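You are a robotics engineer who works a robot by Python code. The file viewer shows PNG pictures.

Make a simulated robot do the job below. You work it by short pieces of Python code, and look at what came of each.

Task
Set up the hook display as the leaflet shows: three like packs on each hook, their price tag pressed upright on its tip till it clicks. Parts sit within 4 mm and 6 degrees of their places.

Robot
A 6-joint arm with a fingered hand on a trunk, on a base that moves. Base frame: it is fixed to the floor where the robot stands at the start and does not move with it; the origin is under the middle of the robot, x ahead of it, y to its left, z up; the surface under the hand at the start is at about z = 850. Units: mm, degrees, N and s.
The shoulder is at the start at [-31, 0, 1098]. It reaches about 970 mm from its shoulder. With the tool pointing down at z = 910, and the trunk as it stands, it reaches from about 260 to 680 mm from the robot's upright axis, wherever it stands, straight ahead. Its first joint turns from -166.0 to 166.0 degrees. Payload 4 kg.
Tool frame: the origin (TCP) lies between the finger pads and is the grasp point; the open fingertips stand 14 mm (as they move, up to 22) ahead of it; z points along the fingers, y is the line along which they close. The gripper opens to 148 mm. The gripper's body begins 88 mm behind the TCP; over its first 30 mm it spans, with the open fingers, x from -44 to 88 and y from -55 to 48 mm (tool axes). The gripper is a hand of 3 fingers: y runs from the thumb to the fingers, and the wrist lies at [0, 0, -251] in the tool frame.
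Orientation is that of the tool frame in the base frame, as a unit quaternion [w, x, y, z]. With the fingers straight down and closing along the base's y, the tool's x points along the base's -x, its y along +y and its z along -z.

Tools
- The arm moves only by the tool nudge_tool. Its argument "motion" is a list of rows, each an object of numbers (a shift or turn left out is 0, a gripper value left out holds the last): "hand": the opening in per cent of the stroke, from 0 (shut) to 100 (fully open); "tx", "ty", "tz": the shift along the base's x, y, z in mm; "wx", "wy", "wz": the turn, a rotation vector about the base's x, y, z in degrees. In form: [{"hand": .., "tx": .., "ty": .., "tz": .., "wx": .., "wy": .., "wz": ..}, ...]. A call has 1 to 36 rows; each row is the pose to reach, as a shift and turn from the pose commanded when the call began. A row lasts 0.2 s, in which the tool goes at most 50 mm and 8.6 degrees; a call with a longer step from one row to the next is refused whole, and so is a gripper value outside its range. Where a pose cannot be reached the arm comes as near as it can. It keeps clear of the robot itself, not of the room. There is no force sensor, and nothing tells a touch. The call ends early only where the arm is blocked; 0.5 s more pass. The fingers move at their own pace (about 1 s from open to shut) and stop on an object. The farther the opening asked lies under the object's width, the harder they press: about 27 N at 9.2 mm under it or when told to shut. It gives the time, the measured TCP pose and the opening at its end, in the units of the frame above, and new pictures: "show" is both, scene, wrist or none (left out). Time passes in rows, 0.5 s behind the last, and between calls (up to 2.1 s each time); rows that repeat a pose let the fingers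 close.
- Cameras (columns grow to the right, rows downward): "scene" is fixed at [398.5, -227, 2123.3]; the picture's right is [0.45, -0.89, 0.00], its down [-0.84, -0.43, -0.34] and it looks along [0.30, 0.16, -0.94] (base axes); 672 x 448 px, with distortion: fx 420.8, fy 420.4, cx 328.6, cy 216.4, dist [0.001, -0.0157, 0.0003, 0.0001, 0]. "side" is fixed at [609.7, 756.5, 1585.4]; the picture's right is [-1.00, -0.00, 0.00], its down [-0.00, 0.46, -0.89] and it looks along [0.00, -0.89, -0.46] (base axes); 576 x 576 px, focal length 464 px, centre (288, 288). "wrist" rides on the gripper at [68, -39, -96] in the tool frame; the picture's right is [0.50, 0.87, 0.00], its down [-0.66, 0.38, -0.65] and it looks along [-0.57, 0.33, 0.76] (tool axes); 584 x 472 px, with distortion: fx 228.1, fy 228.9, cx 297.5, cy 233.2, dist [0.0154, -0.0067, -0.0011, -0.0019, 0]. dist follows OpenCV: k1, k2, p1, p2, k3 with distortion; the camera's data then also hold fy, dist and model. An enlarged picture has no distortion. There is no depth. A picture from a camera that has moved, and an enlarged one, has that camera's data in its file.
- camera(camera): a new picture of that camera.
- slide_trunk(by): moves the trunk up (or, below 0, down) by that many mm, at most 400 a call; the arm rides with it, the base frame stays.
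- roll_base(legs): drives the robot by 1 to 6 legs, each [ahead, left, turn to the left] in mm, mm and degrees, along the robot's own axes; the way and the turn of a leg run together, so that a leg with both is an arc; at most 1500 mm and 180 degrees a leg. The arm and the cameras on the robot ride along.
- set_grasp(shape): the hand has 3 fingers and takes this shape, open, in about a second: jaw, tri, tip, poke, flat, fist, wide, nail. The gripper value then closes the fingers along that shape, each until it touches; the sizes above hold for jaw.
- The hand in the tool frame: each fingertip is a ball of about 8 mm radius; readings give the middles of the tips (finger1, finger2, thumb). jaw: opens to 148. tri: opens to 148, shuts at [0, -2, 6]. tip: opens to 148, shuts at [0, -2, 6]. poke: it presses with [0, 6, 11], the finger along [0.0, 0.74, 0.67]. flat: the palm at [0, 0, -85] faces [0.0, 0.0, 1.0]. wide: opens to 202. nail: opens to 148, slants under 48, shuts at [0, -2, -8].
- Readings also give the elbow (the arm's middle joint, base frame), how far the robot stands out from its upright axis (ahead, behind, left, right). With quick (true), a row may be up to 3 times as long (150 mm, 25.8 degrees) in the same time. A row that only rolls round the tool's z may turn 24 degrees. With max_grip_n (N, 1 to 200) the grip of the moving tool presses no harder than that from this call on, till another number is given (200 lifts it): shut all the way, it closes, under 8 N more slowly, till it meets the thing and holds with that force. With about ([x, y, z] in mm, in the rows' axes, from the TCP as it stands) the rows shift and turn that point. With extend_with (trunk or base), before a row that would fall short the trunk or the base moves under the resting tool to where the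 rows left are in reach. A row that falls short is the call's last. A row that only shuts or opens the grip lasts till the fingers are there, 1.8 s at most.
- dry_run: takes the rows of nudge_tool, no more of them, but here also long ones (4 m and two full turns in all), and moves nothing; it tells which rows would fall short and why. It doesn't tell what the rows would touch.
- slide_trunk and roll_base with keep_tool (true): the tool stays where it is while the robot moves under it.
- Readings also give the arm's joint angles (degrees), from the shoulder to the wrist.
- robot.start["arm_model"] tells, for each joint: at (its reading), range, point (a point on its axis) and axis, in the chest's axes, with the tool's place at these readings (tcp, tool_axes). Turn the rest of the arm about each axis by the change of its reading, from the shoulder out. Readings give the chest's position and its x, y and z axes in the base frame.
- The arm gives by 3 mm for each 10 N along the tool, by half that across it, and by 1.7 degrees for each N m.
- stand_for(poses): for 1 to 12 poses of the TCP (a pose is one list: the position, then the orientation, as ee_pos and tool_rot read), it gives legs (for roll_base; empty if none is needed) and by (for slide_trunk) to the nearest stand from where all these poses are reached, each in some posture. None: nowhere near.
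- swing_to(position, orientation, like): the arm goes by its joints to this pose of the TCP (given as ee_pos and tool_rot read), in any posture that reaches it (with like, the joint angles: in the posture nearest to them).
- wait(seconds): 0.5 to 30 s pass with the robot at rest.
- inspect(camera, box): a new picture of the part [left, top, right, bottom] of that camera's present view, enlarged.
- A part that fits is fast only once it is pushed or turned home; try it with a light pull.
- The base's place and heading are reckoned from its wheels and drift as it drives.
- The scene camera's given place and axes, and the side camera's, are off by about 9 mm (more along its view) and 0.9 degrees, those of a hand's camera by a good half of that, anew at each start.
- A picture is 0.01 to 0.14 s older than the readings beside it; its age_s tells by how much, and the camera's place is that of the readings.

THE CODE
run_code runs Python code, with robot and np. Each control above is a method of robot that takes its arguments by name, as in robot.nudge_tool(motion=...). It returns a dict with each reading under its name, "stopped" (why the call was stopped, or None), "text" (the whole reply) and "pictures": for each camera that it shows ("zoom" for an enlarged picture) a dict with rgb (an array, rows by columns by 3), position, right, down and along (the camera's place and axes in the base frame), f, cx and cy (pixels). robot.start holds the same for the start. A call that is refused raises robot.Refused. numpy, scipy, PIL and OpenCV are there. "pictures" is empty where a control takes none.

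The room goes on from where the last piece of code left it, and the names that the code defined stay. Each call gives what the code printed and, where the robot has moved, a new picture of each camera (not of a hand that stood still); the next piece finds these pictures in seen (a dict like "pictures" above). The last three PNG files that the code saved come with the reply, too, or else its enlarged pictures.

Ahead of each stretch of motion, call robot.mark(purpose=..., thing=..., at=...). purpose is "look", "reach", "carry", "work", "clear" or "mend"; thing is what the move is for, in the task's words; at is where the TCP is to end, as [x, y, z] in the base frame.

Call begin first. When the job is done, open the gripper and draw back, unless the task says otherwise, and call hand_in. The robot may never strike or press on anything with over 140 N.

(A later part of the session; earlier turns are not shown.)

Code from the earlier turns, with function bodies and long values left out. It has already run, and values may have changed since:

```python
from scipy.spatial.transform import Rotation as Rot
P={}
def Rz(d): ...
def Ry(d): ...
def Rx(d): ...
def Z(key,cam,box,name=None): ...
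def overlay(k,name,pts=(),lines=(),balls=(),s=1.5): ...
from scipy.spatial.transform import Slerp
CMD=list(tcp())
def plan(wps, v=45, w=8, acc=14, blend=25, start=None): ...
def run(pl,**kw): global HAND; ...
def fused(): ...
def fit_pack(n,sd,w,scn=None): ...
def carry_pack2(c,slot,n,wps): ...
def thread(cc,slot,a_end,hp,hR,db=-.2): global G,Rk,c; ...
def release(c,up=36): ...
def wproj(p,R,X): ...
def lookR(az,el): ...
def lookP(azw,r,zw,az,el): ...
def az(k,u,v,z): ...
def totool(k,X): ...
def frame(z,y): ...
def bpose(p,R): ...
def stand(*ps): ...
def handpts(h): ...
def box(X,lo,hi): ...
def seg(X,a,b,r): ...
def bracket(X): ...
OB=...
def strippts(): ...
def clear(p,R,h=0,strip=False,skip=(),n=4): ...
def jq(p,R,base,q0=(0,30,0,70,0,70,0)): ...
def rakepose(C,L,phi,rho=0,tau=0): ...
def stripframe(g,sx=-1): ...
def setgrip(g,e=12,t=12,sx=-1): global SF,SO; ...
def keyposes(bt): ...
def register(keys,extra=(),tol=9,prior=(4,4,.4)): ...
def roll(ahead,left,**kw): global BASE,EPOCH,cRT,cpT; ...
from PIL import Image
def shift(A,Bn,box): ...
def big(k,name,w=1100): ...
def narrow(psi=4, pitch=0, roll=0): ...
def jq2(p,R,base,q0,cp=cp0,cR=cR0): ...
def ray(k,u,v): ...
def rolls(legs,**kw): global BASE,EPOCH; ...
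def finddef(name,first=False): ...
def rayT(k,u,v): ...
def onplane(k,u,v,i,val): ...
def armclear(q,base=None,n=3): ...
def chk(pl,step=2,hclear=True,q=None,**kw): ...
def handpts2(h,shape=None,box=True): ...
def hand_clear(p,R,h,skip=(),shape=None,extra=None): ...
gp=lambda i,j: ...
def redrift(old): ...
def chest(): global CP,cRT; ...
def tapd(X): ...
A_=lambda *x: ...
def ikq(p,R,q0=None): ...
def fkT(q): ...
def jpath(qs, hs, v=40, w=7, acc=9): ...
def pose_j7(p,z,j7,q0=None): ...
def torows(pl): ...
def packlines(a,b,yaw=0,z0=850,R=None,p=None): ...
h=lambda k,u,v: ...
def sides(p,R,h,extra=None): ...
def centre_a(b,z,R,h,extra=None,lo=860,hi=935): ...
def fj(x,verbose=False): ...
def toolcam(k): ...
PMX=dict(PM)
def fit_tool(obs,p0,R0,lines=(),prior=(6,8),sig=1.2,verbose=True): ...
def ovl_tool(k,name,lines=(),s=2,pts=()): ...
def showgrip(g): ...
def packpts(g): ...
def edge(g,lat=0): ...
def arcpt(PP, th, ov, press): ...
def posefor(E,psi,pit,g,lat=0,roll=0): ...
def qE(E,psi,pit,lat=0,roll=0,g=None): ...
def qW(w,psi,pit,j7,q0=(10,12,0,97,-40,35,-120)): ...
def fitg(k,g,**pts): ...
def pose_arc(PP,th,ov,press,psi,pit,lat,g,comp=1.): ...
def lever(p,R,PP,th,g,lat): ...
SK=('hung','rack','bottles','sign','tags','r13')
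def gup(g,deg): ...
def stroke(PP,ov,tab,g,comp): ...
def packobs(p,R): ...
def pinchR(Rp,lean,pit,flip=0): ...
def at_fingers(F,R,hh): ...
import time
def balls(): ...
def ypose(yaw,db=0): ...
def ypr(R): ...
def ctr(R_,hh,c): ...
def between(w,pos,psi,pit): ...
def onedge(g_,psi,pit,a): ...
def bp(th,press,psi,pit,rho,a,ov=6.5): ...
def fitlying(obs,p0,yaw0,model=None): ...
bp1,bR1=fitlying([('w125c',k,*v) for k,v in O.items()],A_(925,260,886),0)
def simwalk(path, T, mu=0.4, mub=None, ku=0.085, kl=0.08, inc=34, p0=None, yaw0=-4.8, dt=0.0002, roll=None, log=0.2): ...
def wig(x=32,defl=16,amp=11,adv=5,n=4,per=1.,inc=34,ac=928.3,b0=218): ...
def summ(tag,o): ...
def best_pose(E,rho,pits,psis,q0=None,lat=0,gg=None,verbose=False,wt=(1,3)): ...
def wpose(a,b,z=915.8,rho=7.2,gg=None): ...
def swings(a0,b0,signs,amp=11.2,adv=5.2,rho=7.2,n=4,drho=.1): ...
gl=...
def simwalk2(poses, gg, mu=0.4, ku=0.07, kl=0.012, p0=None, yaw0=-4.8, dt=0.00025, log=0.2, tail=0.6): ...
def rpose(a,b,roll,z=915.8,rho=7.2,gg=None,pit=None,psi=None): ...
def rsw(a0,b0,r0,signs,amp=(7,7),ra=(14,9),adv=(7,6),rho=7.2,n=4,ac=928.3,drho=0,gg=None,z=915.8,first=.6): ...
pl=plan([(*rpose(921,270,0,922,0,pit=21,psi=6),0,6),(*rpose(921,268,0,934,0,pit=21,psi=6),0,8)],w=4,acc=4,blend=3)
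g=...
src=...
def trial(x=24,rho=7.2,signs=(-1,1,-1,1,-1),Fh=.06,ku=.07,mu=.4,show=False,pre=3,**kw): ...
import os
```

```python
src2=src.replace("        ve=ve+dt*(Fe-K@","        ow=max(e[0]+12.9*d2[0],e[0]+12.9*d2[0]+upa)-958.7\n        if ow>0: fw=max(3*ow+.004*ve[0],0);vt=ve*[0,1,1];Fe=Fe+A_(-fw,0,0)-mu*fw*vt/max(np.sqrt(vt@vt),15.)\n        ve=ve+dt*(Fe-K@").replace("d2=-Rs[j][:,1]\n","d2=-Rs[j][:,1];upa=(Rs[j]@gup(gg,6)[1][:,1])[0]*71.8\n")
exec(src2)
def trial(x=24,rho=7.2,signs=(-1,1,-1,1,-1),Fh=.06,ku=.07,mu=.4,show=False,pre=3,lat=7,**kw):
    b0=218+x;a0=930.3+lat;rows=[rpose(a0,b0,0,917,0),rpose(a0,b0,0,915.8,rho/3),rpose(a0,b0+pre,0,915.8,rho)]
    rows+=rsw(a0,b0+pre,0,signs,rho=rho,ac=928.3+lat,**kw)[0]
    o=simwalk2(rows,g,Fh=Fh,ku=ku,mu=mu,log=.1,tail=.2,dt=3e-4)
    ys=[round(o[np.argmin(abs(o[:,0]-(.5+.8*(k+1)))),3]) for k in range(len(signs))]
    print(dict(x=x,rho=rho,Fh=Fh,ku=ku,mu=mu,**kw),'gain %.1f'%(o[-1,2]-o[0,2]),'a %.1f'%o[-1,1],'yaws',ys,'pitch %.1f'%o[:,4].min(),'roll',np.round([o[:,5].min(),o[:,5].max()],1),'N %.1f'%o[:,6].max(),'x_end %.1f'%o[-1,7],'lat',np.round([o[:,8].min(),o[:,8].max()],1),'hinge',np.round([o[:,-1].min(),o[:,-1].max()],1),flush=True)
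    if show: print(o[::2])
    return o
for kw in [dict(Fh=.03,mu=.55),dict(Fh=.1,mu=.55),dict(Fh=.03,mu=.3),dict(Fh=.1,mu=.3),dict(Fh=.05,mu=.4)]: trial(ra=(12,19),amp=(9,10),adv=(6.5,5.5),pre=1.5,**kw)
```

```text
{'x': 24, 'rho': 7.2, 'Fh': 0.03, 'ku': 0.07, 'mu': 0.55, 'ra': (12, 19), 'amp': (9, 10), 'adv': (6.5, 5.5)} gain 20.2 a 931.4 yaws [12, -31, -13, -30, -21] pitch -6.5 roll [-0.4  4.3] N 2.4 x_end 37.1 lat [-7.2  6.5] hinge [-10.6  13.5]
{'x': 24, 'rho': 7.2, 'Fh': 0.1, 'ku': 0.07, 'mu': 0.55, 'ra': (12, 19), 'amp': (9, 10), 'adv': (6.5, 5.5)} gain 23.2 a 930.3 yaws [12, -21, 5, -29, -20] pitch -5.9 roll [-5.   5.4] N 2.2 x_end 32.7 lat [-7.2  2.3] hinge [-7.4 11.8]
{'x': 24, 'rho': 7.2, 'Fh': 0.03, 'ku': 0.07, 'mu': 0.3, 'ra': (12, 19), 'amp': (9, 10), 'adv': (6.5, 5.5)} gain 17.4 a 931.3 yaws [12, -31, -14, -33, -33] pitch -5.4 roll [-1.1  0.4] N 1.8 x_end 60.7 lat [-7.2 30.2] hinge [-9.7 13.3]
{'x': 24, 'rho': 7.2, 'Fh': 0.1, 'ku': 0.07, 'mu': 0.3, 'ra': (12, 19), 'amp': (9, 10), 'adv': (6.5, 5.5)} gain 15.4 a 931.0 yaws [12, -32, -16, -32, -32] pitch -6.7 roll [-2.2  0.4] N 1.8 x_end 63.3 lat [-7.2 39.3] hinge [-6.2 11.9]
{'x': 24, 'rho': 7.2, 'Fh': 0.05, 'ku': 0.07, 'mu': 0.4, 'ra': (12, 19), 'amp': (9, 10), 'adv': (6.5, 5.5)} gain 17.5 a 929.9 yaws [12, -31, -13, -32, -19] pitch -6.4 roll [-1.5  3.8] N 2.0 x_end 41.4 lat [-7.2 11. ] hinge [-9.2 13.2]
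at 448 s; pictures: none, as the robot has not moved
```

```python
N0=A_(0,-5.5,5.2)
def simB(paths,gg,mu,ku,Fh,p0,yaw0,dt=4e-4,tail=.2):
    Bn=len(paths);nr=len(paths[0]);ts=np.arange(nr)*.2;T_=ts[-1]+tail;tt=np.arange(0,T_+.02,10*dt);tc=np.clip(tt,0,ts[-1])
    RS=np.array([Slerp(ts,Rot.from_matrix([x[1] for x in ps]))(tc).as_matrix() for ps in paths]);PP_=np.array([np.array([np.interp(tc,ts,np.array([x[0] for x in ps])[:,k]) for k in range(3)]).T for ps in paths])
    mu,ku,Fh=[np.array(x,float)*np.ones(Bn) for x in (mu,ku,Fh)]
    r_=edge(gg,0)-N0;h0=np.arctan2(-r_[1],r_[2]);rz=np.hypot(r_[1],r_[2]);rx=r_[0];ra_=np.arctan2(rx,rz)+np.radians(3);hs=np.ones(Bn)*h0;kl=.05
    m=1/9810.;mt=.4*m;C=np.array([[x,y,z] for x in(-12.9,12.9) for y in(-35.9,35.9) for z in(-118.2,-28.3)]+[[x,29.8,15.6] for x in(-1.5,1.5)]+[[0,-29.8,15.6]])-A_(0,0,-71.2)
    I=m*A_(72**2+95**2,26**2+95**2,26**2+72**2)/12*1.3;R=np.tile(Rz(yaw0)@Rx(-90),(Bn,1,1));c=p0+R@A_(0,0,-71.2);v=np.zeros((Bn,3));w=v.copy();ve=v.copy();st=v.copy();sl=np.zeros((Bn,len(C),3));sw=sl.copy();kn=9.;cn=.009;out=[]
    dot=lambda a,b:(a*b).sum(-1,keepdims=True)
    def cr(a,b): return np.stack([a[...,1]*b[...,2]-a[...,2]*b[...,1],a[...,2]*b[...,0]-a[...,0]*b[...,2],a[...,0]*b[...,1]-a[...,1]*b[...,0]],-1)
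    def fr(s,vt,lim):
        s=s+vt*dt;f=-kn*s-cn*.5*vt;sc=np.minimum(1,lim/np.maximum(np.sqrt(dot(f,f)),1e-12));f=f*sc;return np.where(sc<1,-f/kn,s),f
    def nom(j):
        Rh=RS[:,j];X_=Rh[:,:,0];Zh=Rh[:,:,2]*np.cos(hs)[:,None]-Rh[:,:,1]*np.sin(hs)[:,None];return PP_[:,j]+Rh@N0+X_*rx+Zh*rz,X_,Zh
    e=nom(0)[0].copy();M1=mu[:,None];M2_=mu[:,None,None]
    for i in range(int(T_/dt)):
        if i%10==0:
            j=i//10
            if i: dl=dot(e-pn_,d2)[:,0];hs=hs+np.sign(dl)*np.maximum(abs(dl)-Fh/kl,0)/rz
            pa_,X_,Zh=nom(j);vn_=(nom(j+1)[0]-pa_)/(10*dt);d2=cr(X_,Zh);ur=Zh*np.cos(ra_)+X_*np.sin(ra_);uu=X_*np.cos(ra_)-Zh*np.sin(ra_);upa=(X_*.97-Zh*.25)[:,0:1]*71.8
        pn_=pa_+vn_*dt*(i%10);r=C@R.transpose(0,2,1);X=c[:,None]+r;V=v[:,None]+cr(w[:,None],r)
        pen=850-X[...,2:3];fn=np.maximum(kn*pen-cn*V[...,2:3],0)*(pen>0);sl,F=fr(sl,V*[1,1,0],fn*M2_);F[...,2:3]+=fn
        pw=X[...,0:1]-958.7;pq=871.2-X[...,0:1];f1=np.maximum(kn*pw+cn*V[...,0:1],0)*(pw>0);f2=np.maximum(kn*pq-cn*V[...,0:1],0)*(pq>0);sw,F2=fr(sw,V*[0,1,1],(f1+f2)*M2_);F2[...,0:1]+=f2-f1;F+=F2
        Ft=F.sum(1)+A_(0,0,-1);Tq=cr(r,F).sum(1);a0=c+R@A_(0,-29.8,42.9);d1=R[:,:,2];nn=cr(d2,d1);nn/=np.sqrt(dot(nn,nn));dd=e-a0;b_=dot(d1,d2);s1=(dot(dd,d1)-b_*dot(dd,d2))/(1-b_*b_);s2=b_*s1-dot(dd,d2);pen=-dot(dd,nn)
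        on=(pen>0)&(pen<3)&(s1>0)&(s1<44)&(abs(s2)<14);rc=a0+d1*s1-c;vr=ve-v-cr(w,rc);vnn=dot(vr,nn);N=np.maximum(kn*pen-cn*vnn,0)*on;st,f=fr(st,vr-nn*vnn,N*M1);Fe=f+N*nn;Ft-=Fe;Tq-=cr(rc,Fe)
        ow=e[:,0:1]+12.9*d2[:,0:1]+np.maximum(upa,0)-958.7;fw=np.maximum(3*ow+.004*ve[:,0:1],0)*(ow>0);vt=ve*[0,1,1];Fe=Fe+fw*A_(-1,0,0)-M1*fw*vt/np.maximum(np.sqrt(dot(vt,vt)),15.)
        de=e-pn_;dv=ve-vn_
        for k,u,kd in((3,ur,3),(ku[:,None],uu,.07),(kl,d2,.005)): Fe=Fe-u*(k*dot(de,u)+np.sqrt(kd*mt)*dot(dv,u))
        ve=ve+dt*Fe/mt;e=e+ve*dt;v=v+dt*Ft/m;c=c+v*dt;w=w+dt*(R@(((Tq[:,None]@R)[:,0]/I)[...,None]))[...,0]
        Rt=R.transpose(0,2,1);d_=cr(w[:,None]*dt,Rt);R=(Rt+d_+.5*cr(w[:,None]*dt,d_)).transpose(0,2,1)
        if i%int(round(.1/dt))==0:
            pv=c+R@A_(0,35.9,42.9);z=R[:,:,2];out.append(np.c_[pv[:,:2],np.degrees(np.arctan2(-z[:,0],z[:,1])),np.degrees(np.arcsin(z[:,2])),np.degrees(np.arcsin(R[:,2,0])),N,s1,s2,e,np.degrees(hs)])
    return np.array(out).transpose(1,0,2)
def hpose(aT,psi,roll,ae,be,rho,pit,gg=None,z=915.8):
    # hand at lateral place aT; b,z so that the wound edge (hinged over to ae) is at (be,z)
    R_=narrow(psi,pit,roll);r_=edge(gup(gg or g,rho),0)-N0;rz=np.hypot(r_[1],r_[2]);hh=0.
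    for _ in range(6):
        v_=R_@(N0+A_(r_[0],-rz*np.sin(hh),rz*np.cos(hh)));hh+=(ae-aT-v_[0])/rz
    return A_(aT,be-v_[1],z-v_[2]),R_,np.degrees(hh)
def mkpath(x=24,rho=6.5,pre=2,ra=(12,13),adv=(6.5,5.5),aT=(899,909),psi=(7,9),ae=(922,934),signs=(-1,1,-1,1,-1),n=4,pit=19,start=(898.5,4.6,930.3,218),gg=None,lead=1.):
    a_,ps_,e_,b_=start;b_+=x;ro=0;rows=[hpose(a_,ps_,0,e_,b_,0,pit,gg,917),hpose(a_,ps_,0,e_,b_,rho/3,pit,gg),hpose(a_,ps_,0,e_,b_+pre,rho,pit,gg)];b_+=pre;S=np.array([a_,ps_,ro,e_])
    for k,s in enumerate(signs):
        j=0 if s<0 else 1;S1=np.array([aT[j],psi[j],s*ra[j],ae[j]]);ad=adv[j]*(.65 if k==0 else 1)
        for i in range(1,n+1):
            w=.5-.5*np.cos(np.pi*min(1,i/n*lead));u=S+(S1-S)*w;w2=.5-.5*np.cos(np.pi*i/n);u[3]=S[3]+(S1[3]-S[3])*w2;rows.append(hpose(*u,b_+ad*i/n,rho,pit,gg))
        S=S1;b_+=ad
    return rows
PH=[(m_,k_,f_) for m_,k_,f_ in [(.3,.07,.03),(.3,.07,.1),(.55,.07,.03),(.55,.07,.1),(.4,.055,.06),(.4,.09,.06)]]
def scan(sets,p0=None,yaw0=-4.8,gg=None):
    paths=[];ph=[]
    for kw in sets:
        ps=mkpath(**kw);paths+=[ps]*len(PH);ph+=PH
    ph=np.array(ph);o=simB(paths,gg or g,ph[:,0],ph[:,1],ph[:,2],bp1 if p0 is None else p0,yaw0).reshape(len(sets),len(PH),-1,12);res=[]
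    for kw,oo in zip(sets,o):
        gain=oo[:,-1,1]-oo[:,0,1];res.append((gain.min(),kw,np.round(gain).astype(int).tolist(),'ymin',np.round(oo[:,:,2].min(1)).astype(int).tolist(),'yend',np.round(oo[:,-1,2]).astype(int).tolist(),'xend',round(oo[:,-1,6].max()),'roll',round(abs(oo[:,:,4]).max())))
    return sorted(res,key=lambda r:-r[0]),o
t0=time.time()
sets=[dict(rho=r,ra=(12,a),adv=d) for r in (5.5,7) for a in (8,11,14) for d in ((6,5),(8,7))]
res,o=scan(sets)
for r in res: print(*r[1:])
print(time.time()-t0)
```

```text
{'rho': 5.5, 'ra': (12, 11), 'adv': (6, 5)} [16, 13, 10, 14, 11, 11] ymin [-5, -20, -5, -11, -7, -11] yend [12, -9, 12, 12, 8, 10] xend 43 roll 0
{'rho': 5.5, 'ra': (12, 14), 'adv': (6, 5)} [18, 11, 14, 15, 11, 9] ymin [-20, -27, -5, -14, -10, -15] yend [-12, -27, 11, 11, 0, -13] xend 60 roll 0
{'rho': 5.5, 'ra': (12, 14), 'adv': (8, 7)} [18, 9, 9, 16, 11, 8] ymin [-19, -22, -5, -13, -9, -13] yend [-19, -15, 1, 11, -9, -12] xend 66 roll 0
{'rho': 5.5, 'ra': (12, 11), 'adv': (8, 7)} [17, 12, 7, 14, 11, 8] ymin [-5, -18, -5, -10, -7, -10] yend [12, -17, 5, 11, -3, -4] xend 62 roll 0
{'rho': 5.5, 'ra': (12, 8), 'adv': (6, 5)} [11, 16, 4, 11, 8, 7] ymin [-5, -12, -5, -7, -5, -5] yend [12, 11, 11, 12, 12, 12] xend 55 roll 0
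{'rho': 5.5, 'ra': (12, 8), 'adv': (8, 7)} [10, 16, 4, 8, 9, 7] ymin [-5, -12, -5, -8, -5, -5] yend [6, 11, 7, 1, 3, 4] xend 63 roll 0
{'rho': 7, 'ra': (12, 14), 'adv': (6, 5)} [6, 7, 2, 10, 16, 7] ymin [-25, -31, -5, -13, -11, -11] yend [-24, -31, 9, 7, 9, -5] xend 71 roll 0
{'rho': 7, 'ra': (12, 8), 'adv': (6, 5)} [4, 12, 2, 7, 11, 4] ymin [-5, -15, -5, -5, -5, -5] yend [12, 11, 11, 12, 12, 11] xend 59 roll 0
{'rho': 7, 'ra': (12, 11), 'adv': (6, 5)} [7, 7, 1, 9, 14, 5] ymin [-11, -27, -5, -6, -7, -5] yend [-3, -27, 8, 12, 12, 12] xend 67 roll 0
{'rho': 7, 'ra': (12, 14), 'adv': (8, 7)} [9, 7, 1, 6, 12, 5] ymin [-21, -28, -5, -12, -11, -10] yend [-17, -28, 6, -7, -6, -7] xend 80 roll 0
{'rho': 7, 'ra': (12, 8), 'adv': (8, 7)} [6, 14, 1, 4, 8, 3] ymin [-5, -12, -5, -5, -5, -5] yend [11, 11, 7, 4, 4, 8] xend 68 roll 0
{'rho': 7, 'ra': (12, 11), 'adv': (8, 7)} [9, 8, 1, 5, 11, 3] ymin [-6, -19, -5, -7, -7, -5] yend [-1, -17, 7, 1, 3, 7] xend 69 roll 0
11.855348587036133
at 448 s; pictures: none, as the robot has not moved
```

```python
rng=np.random.default_rng(1)
def rnd():
    U=lambda a,b:round(float(rng.uniform(a,b)),1)
    return dict(x=U(14,30),rho=U(4,8.5),pre=U(-1,3),ra=(U(6,16),U(6,18)),adv=(U(3.5,7.5),U(2.5,6.5)),aT=(U(897,902),U(905,910)),psi=(U(6,11),U(6,12)),lead=[1,1.5][rng.integers(2)])
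ALL=[];t0=time.time()
for it in range(2):
    res,o=scan([rnd() for _ in range(60)]);ALL+=res
ALL.sort(key=lambda r:-r[0])
for r in ALL[:14]: print(*r[1:])
print(time.time()-t0)
```

```text
{'x': 17.1, 'rho': 6.4, 'pre': 0.8, 'ra': (15.6, 17.4), 'adv': (6.7, 5.2), 'aT': (901.2, 909.7), 'psi': (6.1, 6.7), 'lead': 1.5} [23, 19, 28, 27, 15, 20] ymin [-10, -7, -18, -16, -5, -34] yend [12, 12, 11, 11, 12, -14] xend 31 roll 9
{'x': 14.1, 'rho': 6.3, 'pre': 1.9, 'ra': (13.6, 14.5), 'adv': (7.0, 5.5), 'aT': (901.6, 907.1), 'psi': (6.2, 7.1), 'lead': 1.5} [19, 17, 24, 20, 14, 29] ymin [-7, -8, -11, -13, -6, -25] yend [12, 12, 12, 11, 12, 6] xend 32 roll 1
{'x': 19.7, 'rho': 5.9, 'pre': 0.5, 'ra': (14.3, 17.4), 'adv': (6.8, 4.3), 'aT': (901.1, 908.7), 'psi': (8.6, 7.1), 'lead': 1.5} [20, 15, 24, 23, 13, 27] ymin [-6, -5, -13, -16, -5, -22] yend [12, 12, 12, 11, 12, 4] xend 35 roll 1
{'x': 22.2, 'rho': 6.6, 'pre': 1.4, 'ra': (14.8, 16.8), 'adv': (7.5, 3.8), 'aT': (899.3, 910.0), 'psi': (9.5, 6.3), 'lead': 1.5} [23, 20, 27, 16, 14, 11] ymin [-33, -28, -25, -14, -5, -26] yend [-16, -15, 9, 11, 12, -8] xend 39 roll 1
{'x': 22.2, 'rho': 7.4, 'pre': -0.4, 'ra': (14.2, 14.2), 'adv': (6.6, 3.3), 'aT': (901.0, 906.0), 'psi': (6.4, 11.1), 'lead': 1.5} [22, 22, 10, 14, 12, 9] ymin [-31, -22, -5, -17, -5, -23] yend [-17, -1, 12, 8, 12, -3] xend 33 roll 1
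{'x': 16.1, 'rho': 5.7, 'pre': 0.7, 'ra': (12.6, 11.5), 'adv': (5.8, 5.9), 'aT': (900.6, 906.8), 'psi': (8.2, 8.2), 'lead': 1} [15, 15, 13, 14, 9, 18] ymin [-5, -14, -5, -10, -5, -6] yend [12, -3, 12, 12, 12, 12] xend 36 roll 0
{'x': 19.6, 'rho': 5.7, 'pre': -0.1, 'ra': (6.4, 15.2), 'adv': (7.3, 3.4), 'aT': (897.8, 906.7), 'psi': (6.4, 9.9), 'lead': 1.5} [13, 12, 9, 13, 9, 9] ymin [-12, -29, -13, -18, -10, -25] yend [-1, -25, -1, -2, 4, -19] xend 57 roll 0
{'x': 17.3, 'rho': 5.3, 'pre': 0.3, 'ra': (9.1, 12.9), 'adv': (7.4, 5.6), 'aT': (901.0, 908.8), 'psi': (9.0, 11.5), 'lead': 1} [14, 11, 11, 14, 8, 11] ymin [-10, -21, -5, -14, -6, -15] yend [3, -12, 8, 11, 8, 4] xend 41 roll 0
{'x': 16.0, 'rho': 6.1, 'pre': 1.8, 'ra': (9.4, 17.1), 'adv': (6.9, 3.7), 'aT': (897.2, 908.8), 'psi': (7.2, 8.0), 'lead': 1} [15, 13, 12, 12, 9, 8] ymin [-30, -34, -13, -22, -18, -33] yend [-25, -33, -5, -11, -10, -33] xend 61 roll 1
{'x': 17.8, 'rho': 7.2, 'pre': -0.2, 'ra': (11.6, 15.7), 'adv': (6.1, 4.9), 'aT': (898.3, 905.6), 'psi': (6.2, 6.3), 'lead': 1} [18, 16, 9, 14, 15, 8] ymin [-34, -34, -16, -18, -18, -33] yend [-27, -34, -2, -4, -9, -33] xend 62 roll 1
{'x': 23.9, 'rho': 4.9, 'pre': 0.4, 'ra': (11.8, 13.8), 'adv': (5.1, 5.5), 'aT': (899.7, 909.9), 'psi': (10.3, 6.9), 'lead': 1.5} [15, 13, 15, 14, 8, 22] ymin [-12, -12, -5, -9, -5, -11] yend [-1, 1, 12, 9, 8, 12] xend 42 roll 0
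{'x': 26.0, 'rho': 4.7, 'pre': 0.4, 'ra': (14.5, 10.1), 'adv': (4.5, 6.1), 'aT': (897.4, 909.3), 'psi': (7.6, 7.2), 'lead': 1} [12, 13, 10, 15, 8, 14] ymin [-5, -11, -5, -6, -5, -5] yend [12, 0, 12, 12, 11, 12] xend 44 roll 0
{'x': 24.2, 'rho': 5.4, 'pre': -0.1, 'ra': (8.0, 11.7), 'adv': (4.9, 6.3), 'aT': (899.8, 909.5), 'psi': (10.6, 11.4), 'lead': 1.5} [15, 12, 8, 12, 8, 8] ymin [-9, -17, -5, -12, -6, -13] yend [6, -5, 8, 11, 6, 0] xend 42 roll 0
{'x': 16.8, 'rho': 6.2, 'pre': 1.6, 'ra': (11.9, 14.9), 'adv': (4.8, 2.5), 'aT': (898.1, 906.4), 'psi': (8.8, 8.3), 'lead': 1} [12, 11, 18, 13, 8, 9] ymin [-12, -12, -9, -16, -6, -22] yend [-4, -2, 12, 5, 4, -16] xend 30 roll 1
60.437424182891846
at 448 s; pictures: none, as the robot has not moved
```

```python
def clr(rows,idx): return min(hand_clear(rows[i][0],rows[i][1],0,skip=tuple(k for k in OB if k not in('wall','post','panel')))[0] for i in idx)
def rnd():
    U=lambda a,b:round(float(rng.uniform(a,b)),1)
    while 1:
        kw=dict(x=U(15,28),rho=U(5,7.5),pre=U(-.5,2),ra=(U(12,18),U(12,19)),adv=(U(5.5,8),U(3.5,6.5)),aT=(U(897,906),U(905,912)),psi=(U(7,14),U(4,12)),lead=U(1.3,2),pit=U(17,20))
        p_,R_,_=hpose(kw['aT'][0],kw['psi'][0],-kw['ra'][0],922,218+kw['x']+3,kw['rho'],kw['pit']);c1=clr([(p_,R_)],[0])[0]
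        if c1<.3: continue
        p_,R_,_=hpose(kw['aT'][1],kw['psi'][1],kw['ra'][1],934,218+kw['x']+8,kw['rho'],kw['pit']);c2=clr([(p_,R_)],[0])[0]
        if c2>.3: return kw
t0=time.time();sets=[]
while len(sets)<120 and time.time()-t0<40: sets.append(rnd())
print(len(sets));ALL=[]
for i in range(0,len(sets),60): ALL+=scan(sets[i:i+60])[0]
ALL.sort(key=lambda r:-r[0])
for r in ALL[:14]: print(*r[1:])
print(time.time()-t0)
```

```text
30
{'x': 26.7, 'rho': 5.5, 'pre': 0.2, 'ra': (14.1, 18.9), 'adv': (5.6, 5.2), 'aT': (902.9, 906.3), 'psi': (13.5, 7.3), 'lead': 1.4, 'pit': 17.0} [22, 19, 23, 11, 15, 22] ymin [-29, -17, -19, -5, -11, -32] yend [-13, -5, -4, 5, 1, -12] xend 38 roll 6
{'x': 26.1, 'rho': 5.9, 'pre': 1.3, 'ra': (12.4, 15.0), 'adv': (7.3, 4.2), 'aT': (901.9, 909.1), 'psi': (11.7, 8.5), 'lead': 1.6, 'pit': 18.0} [22, 19, 20, 11, 12, 11] ymin [-18, -9, -9, -12, -5, -11] yend [1, 12, 12, 8, 12, 6] xend 51 roll 0
{'x': 27.9, 'rho': 6.1, 'pre': 1.3, 'ra': (14.1, 17.6), 'adv': (7.3, 4.8), 'aT': (903.3, 909.7), 'psi': (13.7, 9.4), 'lead': 1.3, 'pit': 17.3} [20, 20, 28, 10, 16, 19] ymin [-32, -21, -18, -11, -5, -29] yend [-32, -5, 5, 4, 12, -11] xend 60 roll 3
{'x': 25.8, 'rho': 6.9, 'pre': 0.1, 'ra': (12.8, 17.5), 'adv': (5.9, 5.0), 'aT': (902.3, 911.4), 'psi': (13.7, 8.9), 'lead': 1.7, 'pit': 17.7} [19, 20, 25, 10, 21, 18] ymin [-32, -32, -24, -16, -13, -27] yend [-32, -19, 1, -5, 9, -11] xend 54 roll 3
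{'x': 27.7, 'rho': 6.0, 'pre': 1.3, 'ra': (14.4, 12.4), 'adv': (5.8, 6.1), 'aT': (902.4, 911.6), 'psi': (13.8, 11.4), 'lead': 1.5, 'pit': 17.1} [17, 15, 8, 12, 12, 9] ymin [-9, -5, -5, -5, -5, -5] yend [13, 13, 12, 12, 12, 12] xend 56 roll 0
{'x': 26.2, 'rho': 7.3, 'pre': -0.2, 'ra': (12.4, 15.0), 'adv': (6.9, 4.2), 'aT': (901.9, 911.3), 'psi': (12.2, 11.3), 'lead': 2.0, 'pit': 18.5} [26, 7, 8, 14, 22, 9] ymin [-32, -32, -5, -14, -15, -11] yend [-12, -29, 12, 11, 12, 11] xend 70 roll 1
{'x': 25.3, 'rho': 6.3, 'pre': 0.6, 'ra': (12.1, 16.1), 'adv': (7.4, 4.0), 'aT': (902.7, 906.3), 'psi': (12.4, 7.4), 'lead': 1.6, 'pit': 17.1} [22, 24, 26, 7, 14, 10] ymin [-33, -15, -20, -12, -5, -14] yend [-30, 11, 11, 0, 12, 3] xend 51 roll 1
{'x': 26.6, 'rho': 6.6, 'pre': -0.3, 'ra': (13.4, 16.7), 'adv': (6.9, 5.9), 'aT': (903.0, 906.8), 'psi': (13.1, 7.8), 'lead': 1.9, 'pit': 17.6} [21, 21, 28, 7, 23, 15] ymin [-32, -28, -24, -14, -15, -32] yend [-32, -16, 10, -1, 7, -11] xend 59 roll 3
{'x': 27.6, 'rho': 6.1, 'pre': 1.4, 'ra': (13.0, 18.1), 'adv': (7.9, 5.5), 'aT': (903.3, 911.6), 'psi': (13.8, 9.9), 'lead': 1.4, 'pit': 19.6} [19, 8, 25, 6, 20, 8] ymin [-32, -22, -14, -12, -10, -14] yend [-28, -13, 12, -10, 12, -10] xend 66 roll 1
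{'x': 28.0, 'rho': 6.5, 'pre': 1.6, 'ra': (13.1, 13.8), 'adv': (6.1, 3.9), 'aT': (901.6, 905.8), 'psi': (12.2, 6.2), 'lead': 2.0, 'pit': 18.3} [21, 23, 24, 6, 14, 11] ymin [-32, -14, -12, -11, -5, -11] yend [-32, 11, 12, 1, 12, 7] xend 57 roll 1
{'x': 27.0, 'rho': 7.0, 'pre': 0.2, 'ra': (12.6, 14.4), 'adv': (6.7, 5.4), 'aT': (901.1, 908.7), 'psi': (13.3, 9.4), 'lead': 1.6, 'pit': 17.9} [19, 7, 6, 7, 18, 7] ymin [-32, -21, -5, -9, -5, -9] yend [-27, -21, 12, 6, 12, 10] xend 67 roll 1
{'x': 27.5, 'rho': 7.3, 'pre': 1.7, 'ra': (13.9, 16.9), 'adv': (6.1, 3.8), 'aT': (900.8, 908.5), 'psi': (12.6, 9.0), 'lead': 1.7, 'pit': 17.0} [20, 6, 25, 9, 23, 9] ymin [-33, -32, -28, -13, -12, -15] yend [-33, -32, -1, -1, 12, 1] xend 76 roll 4
{'x': 27.9, 'rho': 6.6, 'pre': -0.2, 'ra': (12.1, 13.1), 'adv': (6.0, 6.2), 'aT': (901.7, 910.8), 'psi': (11.6, 10.6), 'lead': 1.8, 'pit': 19.5} [27, 5, 6, 13, 16, 8] ymin [-18, -24, -5, -12, -5, -9] yend [10, -18, 11, 12, 12, 11] xend 67 roll 1
{'x': 24.8, 'rho': 7.1, 'pre': 0.9, 'ra': (12.6, 17.5), 'adv': (6.5, 4.9), 'aT': (904.2, 907.9), 'psi': (13.4, 7.6), 'lead': 2.0, 'pit': 17.6} [22, 19, 15, 8, 24, 5] ymin [-32, -32, -31, -14, -13, -31] yend [-15, -21, -31, -3, 12, -21] xend 64 roll 12
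67.0684494972229
at 448 s; pictures: none, as the robot has not moved
```

```python
S0=handpts2(0)
def fastclr(p_,R_):
    X=p_+S0[:,:3]@R_.T;return min((OB['wall'](X)-S0[:,3]).min(),(np.minimum(OB['post'](X),OB['panel'](X))-S0[:,3]).min())
def best_a(psi,roll,ae,be,rho,pit,want,gg=None):
    # lateral hand place nearest to the wanted one that clears wall and post
    p_,R_,_=hpose(want,psi,roll,ae,be,rho,pit,gg);X=p_+S0[:,:3]@R_.T;hi=want+(958.7-X[:,0]-S0[:,3]).min()-.8;a=min(want,hi)
    for k in range(40):
        c=fastclr(p_+A_(a-want,0,0),R_)
        if c>.6 or a>=hi: return a,c
        a=min(hi,a+.7)
    return a,c
def cyc(land,sws,gg=None,pit=18,n=4):
    # land=(a_edge,b_edge,psi,rho); sws=[(roll,aT,psi,ae,adv,rho,lead)]
    e_,b_,ps_,rho=land;p_,R_=posefor(A_(e_,b_,917),ps_,pit,gg or g,0);a_=p_[0];cl=[fastclr(p_,R_)]
    rows=[(p_,R_),hpose(a_,ps_,0,e_,b_,rho/3,pit,gg)[:2],hpose(a_,ps_,0,e_,b_,rho,pit,gg)[:2]];S=np.array([a_,ps_,0,e_,rho])
    for roll,aT,psi,ae,adv,rho,lead in sws:
        S1=np.array([aT,psi,roll,ae,rho])
        for i in range(1,n+1):
            w=.5-.5*np.cos(np.pi*min(1,i/n*lead));u=S+(S1-S)*w;u[3]=S[3]+(S1[3]-S[3])*(.5-.5*np.cos(np.pi*i/n));be=b_+adv*i/n
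            a,c=best_a(u[1],u[2],u[3],be,u[4],pit,u[0],gg);cl.append(c);rows.append(hpose(a,u[1],u[2],u[3],be,u[4],pit,gg)[:2])
        S=S1;b_+=adv
    return rows,min(cl)
def cem(build,mean,sd,lo,hi,p0,yaw0,gg=None,iters=2,n=50,PHs=None,wy=.5):
    PHs=np.array(PHs or PH);mean=np.array(mean,float);sd=np.array(sd,float)
    for it in range(iters):
        xs=[];paths=[];tries=0
        while len(xs)<n and tries<n*25:
            x=np.clip(mean+sd*rng.standard_normal(len(mean))*(tries>0),lo,hi);tries+=1;rows,c=build(x)
            if c>.2: xs.append(x);paths+=[rows]*len(PHs)
        ph=np.tile(PHs,(len(xs),1));o=simB(paths,gg or g,ph[:,0],ph[:,1],ph[:,2],p0,yaw0).reshape(len(xs),len(PHs),-1,12)
        gain=o[:,:,-1,1]-o[:,:,0,1];sc=gain-wy*np.maximum(9-o[:,:,-1,2],0)-1.0*np.maximum(o[:,:,-1,0]-o[:,:,0,0],0)-.5*np.maximum(abs(o[:,:,:,4]).max(2)-3,0);sc=.6*sc.mean(1)+.4*sc.min(1)
        ii=np.argsort(-sc);xs=np.array(xs);el=xs[ii[:max(6,n//6)]];mean=el.mean(0);sd=.5*sd+.5*el.std(0)*1.1
        for i in ii[:2]: print(it,tries,round(sc[i],1),np.round(xs[i],1).tolist(),np.round(gain[i]).astype(int).tolist(),'ymin',np.round(o[i,:,:,2].min(1)).astype(int).tolist(),'yend',np.round(o[i,:,-1,2]).astype(int).tolist(),flush=True)
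    return mean,sd,xs[ii[0]]
def b1(x): return cyc((930.3,218+x[0],4.3,x[1]),[(-x[2],902,x[3],923,x[4],x[1],1.6),(x[5],912,x[6],934,x[7],x[8],x[9]),(-x[10],x[11],x[12],922,x[13],x[14],x[15])])
m1=[24,6.3,12,12,4,16,7,4.5,6.5,1.6,14,901,13,8,6.5,1.6];s1=[3,.8,1.5,1,1.5,2,2,1.5,.8,.3,2,2,1.5,2,.8,.3]
lo=[14,4,6,6,0,8,2,0,4,1,8,893,6,2,4,1];hi=[34,9,20,18,9,22,14,10,9,2.5,22,908,20,14,9,2.5]
t0=time.time();m1,s1,xb=cem(b1,m1,s1,lo,hi,bp1,-4.8,iters=3);print(time.time()-t0)
```

```text
Traceback (most recent call last):
  File "code306", line 38, in <module>
    t0=time.time();m1,s1,xb=cem(b1,m1,s1,lo,hi,bp1,-4.8,iters=3);print(time.time()-t0)
                            ~~~^^^^^^^^^^^^^^^^^^^^^^^^^^^^^^^^^
  File "code306", line 30, in cem
    ph=np.tile(PHs,(len(xs),1));o=simB(paths,gg or g,ph[:,0],ph[:,1],ph[:,2],p0,yaw0).reshape(len(xs),len(PHs),-1,12)
                                  ~~~~^^^^^^^^^^^^^^^^^^^^^^^^^^^^^^^^^^^^^^^^^^^^^^^
  File "code303", line 4, in simB
    Bn=len(paths);nr=len(paths[0]);ts=np.arange(nr)*.2;T_=ts[-1]+tail;tt=np.arange(0,T_+.02,10*dt);tc=np.clip(tt,0,ts[-1])
                         ~~~~~^^^
IndexError: list index out of range
at 448 s; pictures: none, as the robot has not moved
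```

```python
t0=time.time();m1,s1,xb=cem(b1,m1,s1,lo,hi,bp1,-4.8,iters=4);print(time.time()-t0,np.round(m1,1),np.round(s1,1))
```

```text
Traceback (most recent call last):
  File "code307", line 1, in <module>
    t0=time.time();m1,s1,xb=cem(b1,m1,s1,lo,hi,bp1,-4.8,iters=4);print(time.time()-t0,np.round(m1,1),np.round(s1,1))
                            ~~~^^^^^^^^^^^^^^^^^^^^^^^^^^^^^^^^^
  File "code306", line 30, in cem
    ph=np.tile(PHs,(len(xs),1));o=simB(paths,gg or g,ph[:,0],ph[:,1],ph[:,2],p0,yaw0).reshape(len(xs),len(PHs),-1,12)
                                  ~~~~^^^^^^^^^^^^^^^^^^^^^^^^^^^^^^^^^^^^^^^^^^^^^^^
  File "code303", line 4, in simB
    Bn=len(paths);nr=len(paths[0]);ts=np.arange(nr)*.2;T_=ts[-1]+tail;tt=np.arange(0,T_+.02,10*dt);tc=np.clip(tt,0,ts[-1])
                         ~~~~~^^^
IndexError: list index out of range
at 448 s; pictures: none, as the robot has not moved
```

```python
for x in (20,24,28):
  for e_ in (930.3,933.5):
    print(x,e_,[(ps,round(posefor(A_(e_,218+x,917),ps,18,g,0)[0][0],1),round(fastclr(*posefor(A_(e_,218+x,917),ps,18,g,0)),1)) for ps in (1.5,2.5,3.5,4.5)],posefor(A_(e_,218+x,917),3,18,g,0)[0])
def b1(x): return cyc((933.5,218+x[0],3.3,x[1]),[(-x[2],902,x[3],926,x[4],x[1],1.6),(x[5],912,x[6],937,x[7],x[8],x[9]),(-x[10],x[11],x[12],925,x[13],x[14],x[15])])
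rows,c=b1(m1);print(c,[round(fastclr(*r),1) for r in rows],[np.round(r[0]).tolist() for r in rows])
```

```text
20 930.3 [(1.5, np.float64(905.5), np.float64(-0.1)), (2.5, np.float64(903.4), np.float64(-0.9)), (3.5, np.float64(901.4), np.float64(-3.4)), (4.5, np.float64(899.3), np.float64(-5.8))] [902.39 355.65 993.89]
20 933.5 [(1.5, np.float64(908.7), np.float64(-3.3)), (2.5, np.float64(906.6), np.float64(-0.2)), (3.5, np.float64(904.6), np.float64(-0.2)), (4.5, np.float64(902.5), np.float64(-2.6))] [905.59 355.65 993.89]
24 930.3 [(1.5, np.float64(905.5), np.float64(-0.1)), (2.5, np.float64(903.4), np.float64(-0.9)), (3.5, np.float64(901.4), np.float64(-3.4)), (4.5, np.float64(899.3), np.float64(-5.8))] [902.39 359.65 993.89]
24 933.5 [(1.5, np.float64(908.7), np.float64(-3.3)), (2.5, np.float64(906.6), np.float64(-0.2)), (3.5, np.float64(904.6), np.float64(-0.2)), (4.5, np.float64(902.5), np.float64(-2.6))] [905.59 359.65 993.89]
28 930.3 [(1.5, np.float64(905.5), np.float64(-0.1)), (2.5, np.float64(903.4), np.float64(-0.2)), (3.5, np.float64(901.4), np.float64(-2.8)), (4.5, np.float64(899.3), np.float64(-5.4))] [902.39 363.65 993.89]
28 933.5 [(1.5, np.float64(908.7), np.float64(-3.3)), (2.5, np.float64(906.6), np.float64(-0.2)), (3.5, np.float64(904.6), np.float64(0.2)), (4.5, np.float64(902.5), np.float64(-2.4))] [905.59 363.65 993.89]
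-1.0185963058502558 [np.float64(0.3), np.float64(0.5), np.float64(2.0), np.float64(1.4), np.float64(-0.7), np.float64(-1.0), np.float64(-0.2), np.float64(3.2), np.float64(0.8), np.float64(0.8), np.float64(0.8), np.float64(3.0), np.float64(2.8), np.float64(1.4), np.float64(1.4)] [[905.0, 360.0, 994.0], [905.0, 362.0, 988.0], [905.0, 367.0, 980.0], [904.0, 367.0, 981.0], [903.0, 368.0, 981.0], [902.0, 370.0, 980.0], [902.0, 371.0, 980.0], [905.0, 373.0, 980.0], [910.0, 374.0, 979.0], [910.0, 375.0, 978.0], [910.0, 377.0, 977.0], [908.0, 378.0, 979.0], [902.0, 379.0, 980.0], [901.0, 382.0, 979.0], [901.0, 384.0, 979.0]]
at 448 s; pictures: none, as the robot has not moved
```

```python
def b1(x):
    r,c=cyc((933.5,218+x[0],3.3,x[1]),[(-x[2],902,x[3],926,x[4],x[1],1.6),(x[5],912,x[6],937,x[7],x[8],x[9]),(-x[10],x[11],x[12],925,x[13],x[14],x[15])]);return r,c+.7
m1=[25,6.3,11,12.5,4,16,7,4.5,6.5,1.6,14,901,13.5,8,6.5,1.6];s1=[3,.8,1.5,1,1.5,2,2,1.5,.8,.3,2,2,1.5,2,.8,.3]
t0=time.time();m1,s1,xb=cem(b1,m1,s1,lo,hi,bp1,-4.8,iters=3);print(time.time()-t0)
```

```text
0 67 9.8 [27.4, 5.5, 13.0, 12.9, 5.1, 16.7, 5.5, 5.7, 6.5, 1.4, 15.1, 904.6, 15.0, 10.6, 5.7, 1.5] [16, 13, 14, 8, 13, 16] ymin [-19, -14, -13, -5, -16, -32] yend [12, 12, 11, 7, 12, -5]
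0 67 8.8 [27.6, 7.1, 12.8, 13.3, 5.4, 14.4, 7.6, 3.9, 6.0, 1.5, 16.3, 903.4, 13.2, 9.5, 6.2, 1.7] [16, 12, 9, 7, 7, 10] ymin [-21, -7, -5, -7, -5, -13] yend [14, 12, 12, 11, 12, 11]
1 61 12.4 [23.0, 6.2, 12.1, 13.5, 5.2, 17.6, 4.6, 4.3, 7.2, 1.3, 12.8, 906.7, 12.6, 13.1, 6.4, 1.7] [16, 12, 18, 11, 11, 20] ymin [-17, -7, -31, -14, -9, -32] yend [12, 12, 7, 11, 12, 6]
1 61 12.3 [23.9, 6.8, 12.6, 13.9, 4.0, 18.1, 7.6, 4.5, 7.6, 1.7, 13.0, 903.0, 13.6, 11.4, 7.3, 1.7] [15, 13, 14, 16, 10, 20] ymin [-17, -11, -10, -28, -6, -32] yend [12, 12, 12, 10, 12, 11]
2 68 10.3 [25.1, 5.4, 12.0, 12.9, 4.8, 17.0, 8.8, 4.5, 7.1, 1.1, 14.7, 903.9, 13.2, 11.5, 6.1, 1.9] [9, 9, 9, 13, 9, 20] ymin [-5, -7, -5, -15, -9, -31] yend [12, 11, 12, 11, 11, 12]
2 68 10.1 [23.9, 6.6, 12.4, 13.0, 4.9, 16.3, 6.2, 4.3, 6.2, 1.7, 13.7, 903.9, 14.5, 10.4, 6.6, 1.7] [12, 10, 14, 8, 9, 19] ymin [-9, -5, -12, -10, -5, -27] yend [12, 12, 12, 11, 12, 11]
71.91498613357544
at 448 s; pictures: none, as the robot has not moved
```

```python
xb=[24,6.6,12.3,13.5,4.5,18,6.5,4.4,7.4,1.5,13.2,904,13.5,11.5,6.8,1.7]
rows,c=b1(xb);print(c)
OFFW=A_(.4,1.0,.5)
R1_=[(r[0]+OFFW,r[1],0.) for r in rows]
pre=plan([(*posefor(A_(932,252,929),3.6,19,g,0),0,9),(R1_[0][0]+A_(0,0,1),R1_[0][1],0,5)],w=4,acc=4,blend=3)
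q=chk(pre,2,extra=packpts(g),skip=SK)
for r in R1_[2::2]: q=chk([r],1,q=q,skip=SK)
print([round(np.degrees(Rot.from_matrix(R1_[i+1][1]@R1_[i][1].T).magnitude()),1) for i in range(len(R1_)-1)])
```

```text
0.8182405054552582
0 [ 899.  378. 1019.] [   6   54   55  -76   69 -157] 0.0 [(28.6, 'tap', 'fore'), (37.9, 'wall', 'wrist')] [(1.2, 'post', 'f1'), (2.3, 'panel', 'f1')]
2 [ 903.  369. 1009.] [   7   58   50  -76   71 -157] 0.0 [(27.9, 'wall', 'wrist'), (31.1, 'tap', 'fore')] [(0.6, 'post', 'f1'), (1.5, 'panel', 'f1')]
4 [ 904.  364. 1001.] [   7   60   48  -77   72 -157] 0.0 [(24.8, 'wall', 'wrist'), (32.9, 'tap', 'fore')] [(0.0, 'post', 'f1'), (0.8, 'panel', 'f1')]
6 [905. 361. 995.] [   7   61   47  -77   72 -157] 0.0 [(23.0, 'wall', 'wrist'), (34.6, 'tap', 'fore')] [(0.7, 'post', 'f1'), (0.9, 'panel', 'f1')]
0 [905. 368. 980.] [   7   62   47  -77   72 -156] 0.0 [(17.6, 'tap', 'wrist'), (22.4, 'wall', 'wrist')] [(1.6, 'wall', 'thumb'), (2.1, 'wall', 'cam')]
0 [905. 370. 980.] [   7   55   63  -86   63 -158] 0.0 [(35.5, 'tap', 'fore'), (57.9, 'wall', 'wrist')] [(0.4, 'wall', 'cam'), (1.2, 'post', 'f2')]
0 [905. 374. 979.] [   7   54   65  -87   62 -159] 0.0 [(34.3, 'tap', 'fore'), (61.5, 'wall', 'wrist')] [(0.5, 'wall', 'cam'), (2.0, 'post', 'f2')]
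0 [910. 377. 978.] [   6   59   53  -80   68 -139] 0.0 [(18.1, 'tap', 'wrist'), (33.5, 'wall', 'wrist')] [(0.4, 'wall', 'thumb'), (4.1, 'post', 'f1')]
0 [910. 379. 975.] [   6   60   51  -80   70 -135] 0.0 [(12.6, 'tap', 'wrist'), (29.5, 'wall', 'wrist')] [(0.4, 'wall', 'palm'), (0.4, 'wall', 'thumb')]
0 [905. 383. 979.] [   6   54   65  -86   63 -158] 0.0 [(27.0, 'tap', 'fore'), (59.7, 'wall', 'wrist')] [(0.5, 'wall', 'cam'), (8.3, 'post', 'f2')]
0 [904. 390. 978.] [   6   54   66  -87   63 -159] 0.0 [(22.5, 'tap', 'fore'), (62.2, 'wall', 'wrist')] [(0.4, 'wall', 'cam'), (11.6, 'post', 'f2')]
[np.float64(0.0), np.float64(0.0), np.float64(6.3), np.float64(10.2), np.float64(1.7), np.float64(0.0), np.float64(10.2), np.float64(18.1), np.float64(4.9), np.float64(0.0), np.float64(13.0), np.float64(19.1), np.float64(1.9), np.float64(0.0)]
at 448 s; pictures: none, as the robot has not moved
```

```python
def subdiv(rows,start,lim=8.2):
    o=[];p0,R0=start
    for r in rows:
        n=max(1,int(np.ceil(np.degrees(Rot.from_matrix(r[1]@R0.T).magnitude())/lim)));s=Slerp([0,1],Rot.from_matrix([R0,r[1]]))
        o+=[(p0+(r[0]-p0)*i/n,s(i/n).as_matrix(),0.) for i in range(1,n+1)];p0,R0=r[0],r[1]
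    return o
def autofit(k,g0):
    Z(k,'wrist',[230,40,380,260]);a=P[k]['rgb'].astype(float);m=((a[...,0]-a[...,2])>.45*a[...,0])&(a[...,0]>60)&(a[...,1]>.62*a[...,0])
    import cv2
    m=cv2.morphologyEx(m.astype('uint8'),cv2.MORPH_OPEN,np.ones((3,3),'uint8'));n_,lab,stt,_=cv2.connectedComponentsWithStats(m);m=lab==1+np.argmax(stt[1:,4]);v,u=np.nonzero(m);o={}
    for nm,(cu,cv),msk in (('LFL',(-.15,-1),v>=0),('LBL',(.87,-.5),v>=0),('BBL',(.95,.25),v<v.min()+215)):
        s=np.where(msk,cu*u+cv*v,-1e9);i=np.argmax(s);o[nm]=(2*u[i]+1+cu*3,2*v[i]+1+cv*3)
    r=fit_tool([(nm,*h(k,*uv)) for nm,uv in o.items()],*g0,prior=(.8,8),verbose=False)
    for _ in range(2):
        Rr=r[1]@g0[1].T;g1=(N0+Rr@(g0[0]-N0),r[1]);r=fit_tool([(nm,*h(k,*uv)) for nm,uv in o.items()],*g1,prior=(.5,3),verbose=False)
    showgrip(r);ovl_tool(k,'o1.png',lines=packlines(0,0,R=r[1],p=r[0]));p_=fused();print('edge',p_+CMD[1]@edge(r,0));return r
run(pre+subdiv(R1_[1:7],pre[-1][:2]))
gl=autofit('w129',gup(g,6))
```

```text
t 451.1 rows 14 tcp [904.8  372.79 977.7 ] err [ 0.3  -0.95 -0.86] [ 0.04 -0.08 -0.14] gap 5.4 tips [[2.8, 0.8, 5.6], [-5.5, 2.0, 5.3], [-0.6, -10.9, 4.1]] q [   7.   54.    0.   65.  -87.   62. -158.]
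axis in hand: up(+x) 15.6 deg, to thumb 0.8 deg; roll -1.6 nip in pack [ 2.9 19.9  7.5] far low edge [-19.8  -9.1 141.2] far top edge [ 49.3  -6.7 121.9]
read-CMD [ 0.3  -0.95 -0.86] cam-CMD [-0.22 -1.57  0.99]
edge [938.83 249.43 914.73]
at 451 s; pictures: scene, wrist, side, o1.png
```

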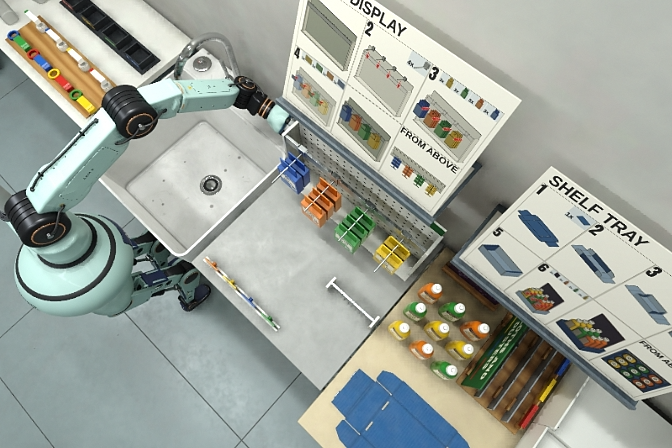

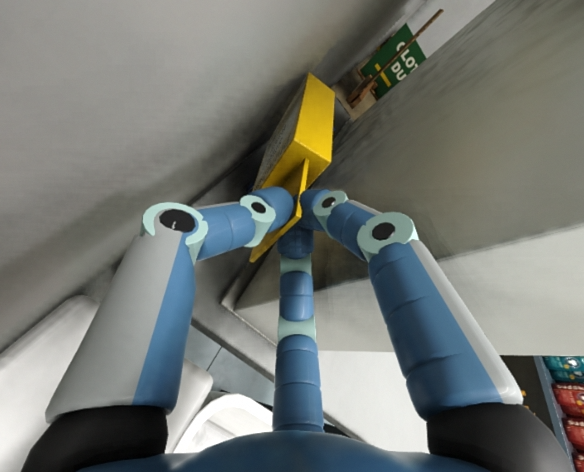

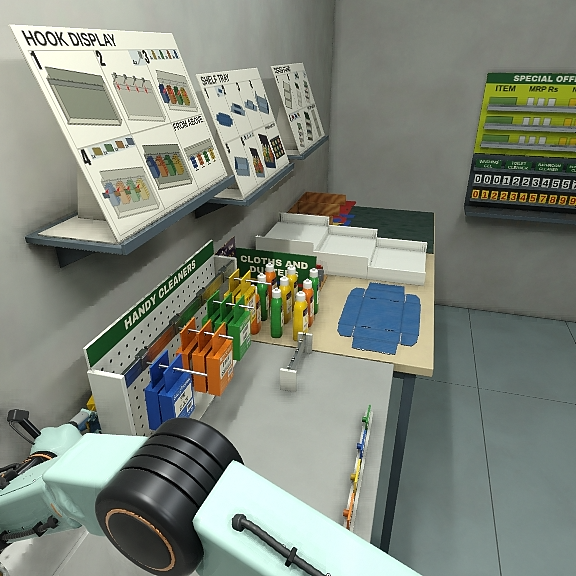

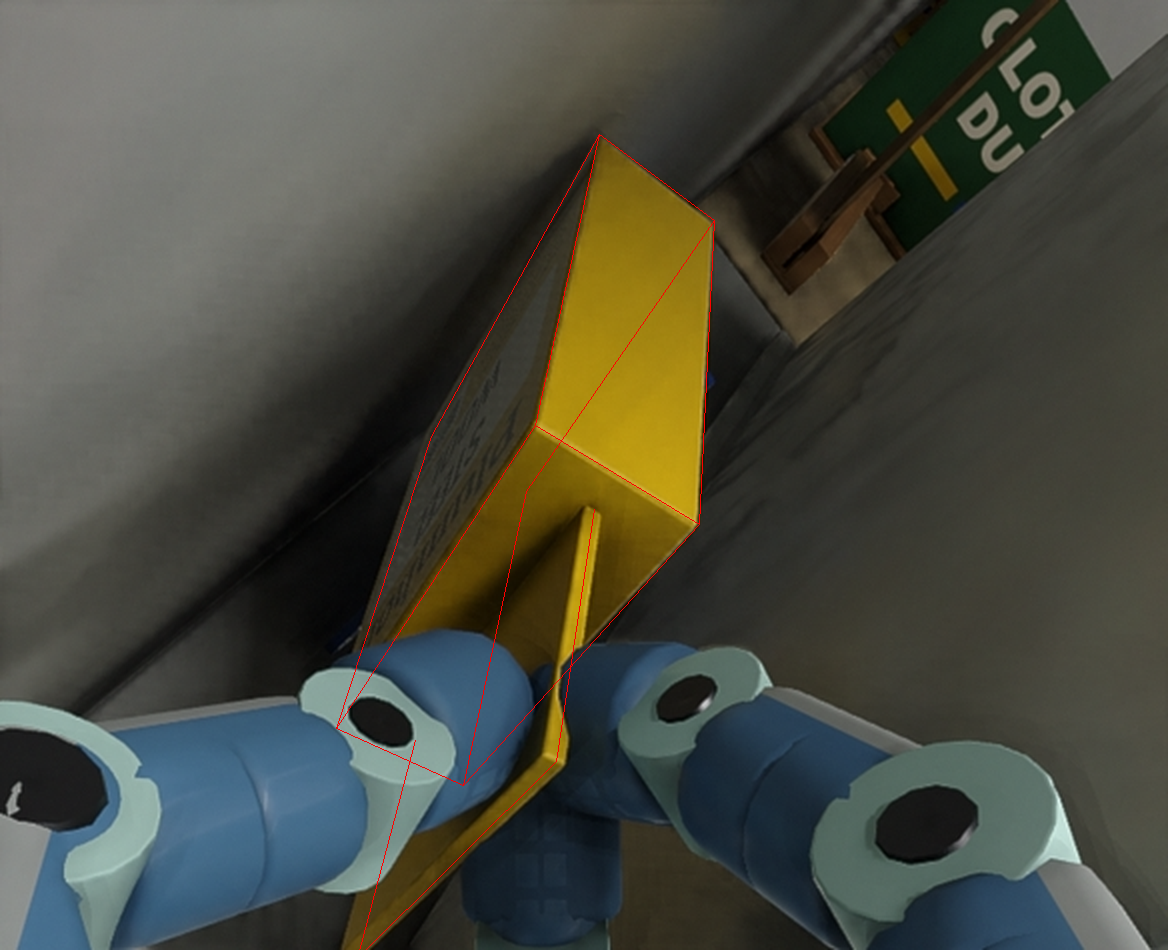

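```python
p_=CMD[0]+A_(0,-1.2,0);print([np.round(p_+CMD[1]@(gl[0]+gl[1]@A_(*PMX[k])),1) for k in ('LFL','LBL','LFR','LBR')],ypr(CMD[1]@gl[1]))
Z('w129b','wrist',[235,100,355,215])
Re=Rz(-20)@Rx(-90);pe=A_(928.6,221,886)+Re@A_(0,0,28.3)
im=overlay('w129b','o2.png',lines=packlines(0,0,R=Re,p=pe)+[[A_(958.7,407,850),A_(958.7,-140,850)]],s=2)
a=np.asarray(im).astype(float)/255;Image.fromarray((np.clip(a**.5*1.15,0,1)*255).astype('uint8')).save('o2.png')
```

```text
[array([963.3, 253.8, 983. ]), array([939.5, 246.1, 987.3]), array([950.7, 253.6, 912.7]), array([926.9, 245.8, 917. ])] (np.float64(17.582027271974752), np.float64(2.8820675761862993), np.float64(9.74882712737101))
at 451 s; pictures: o2.png
```

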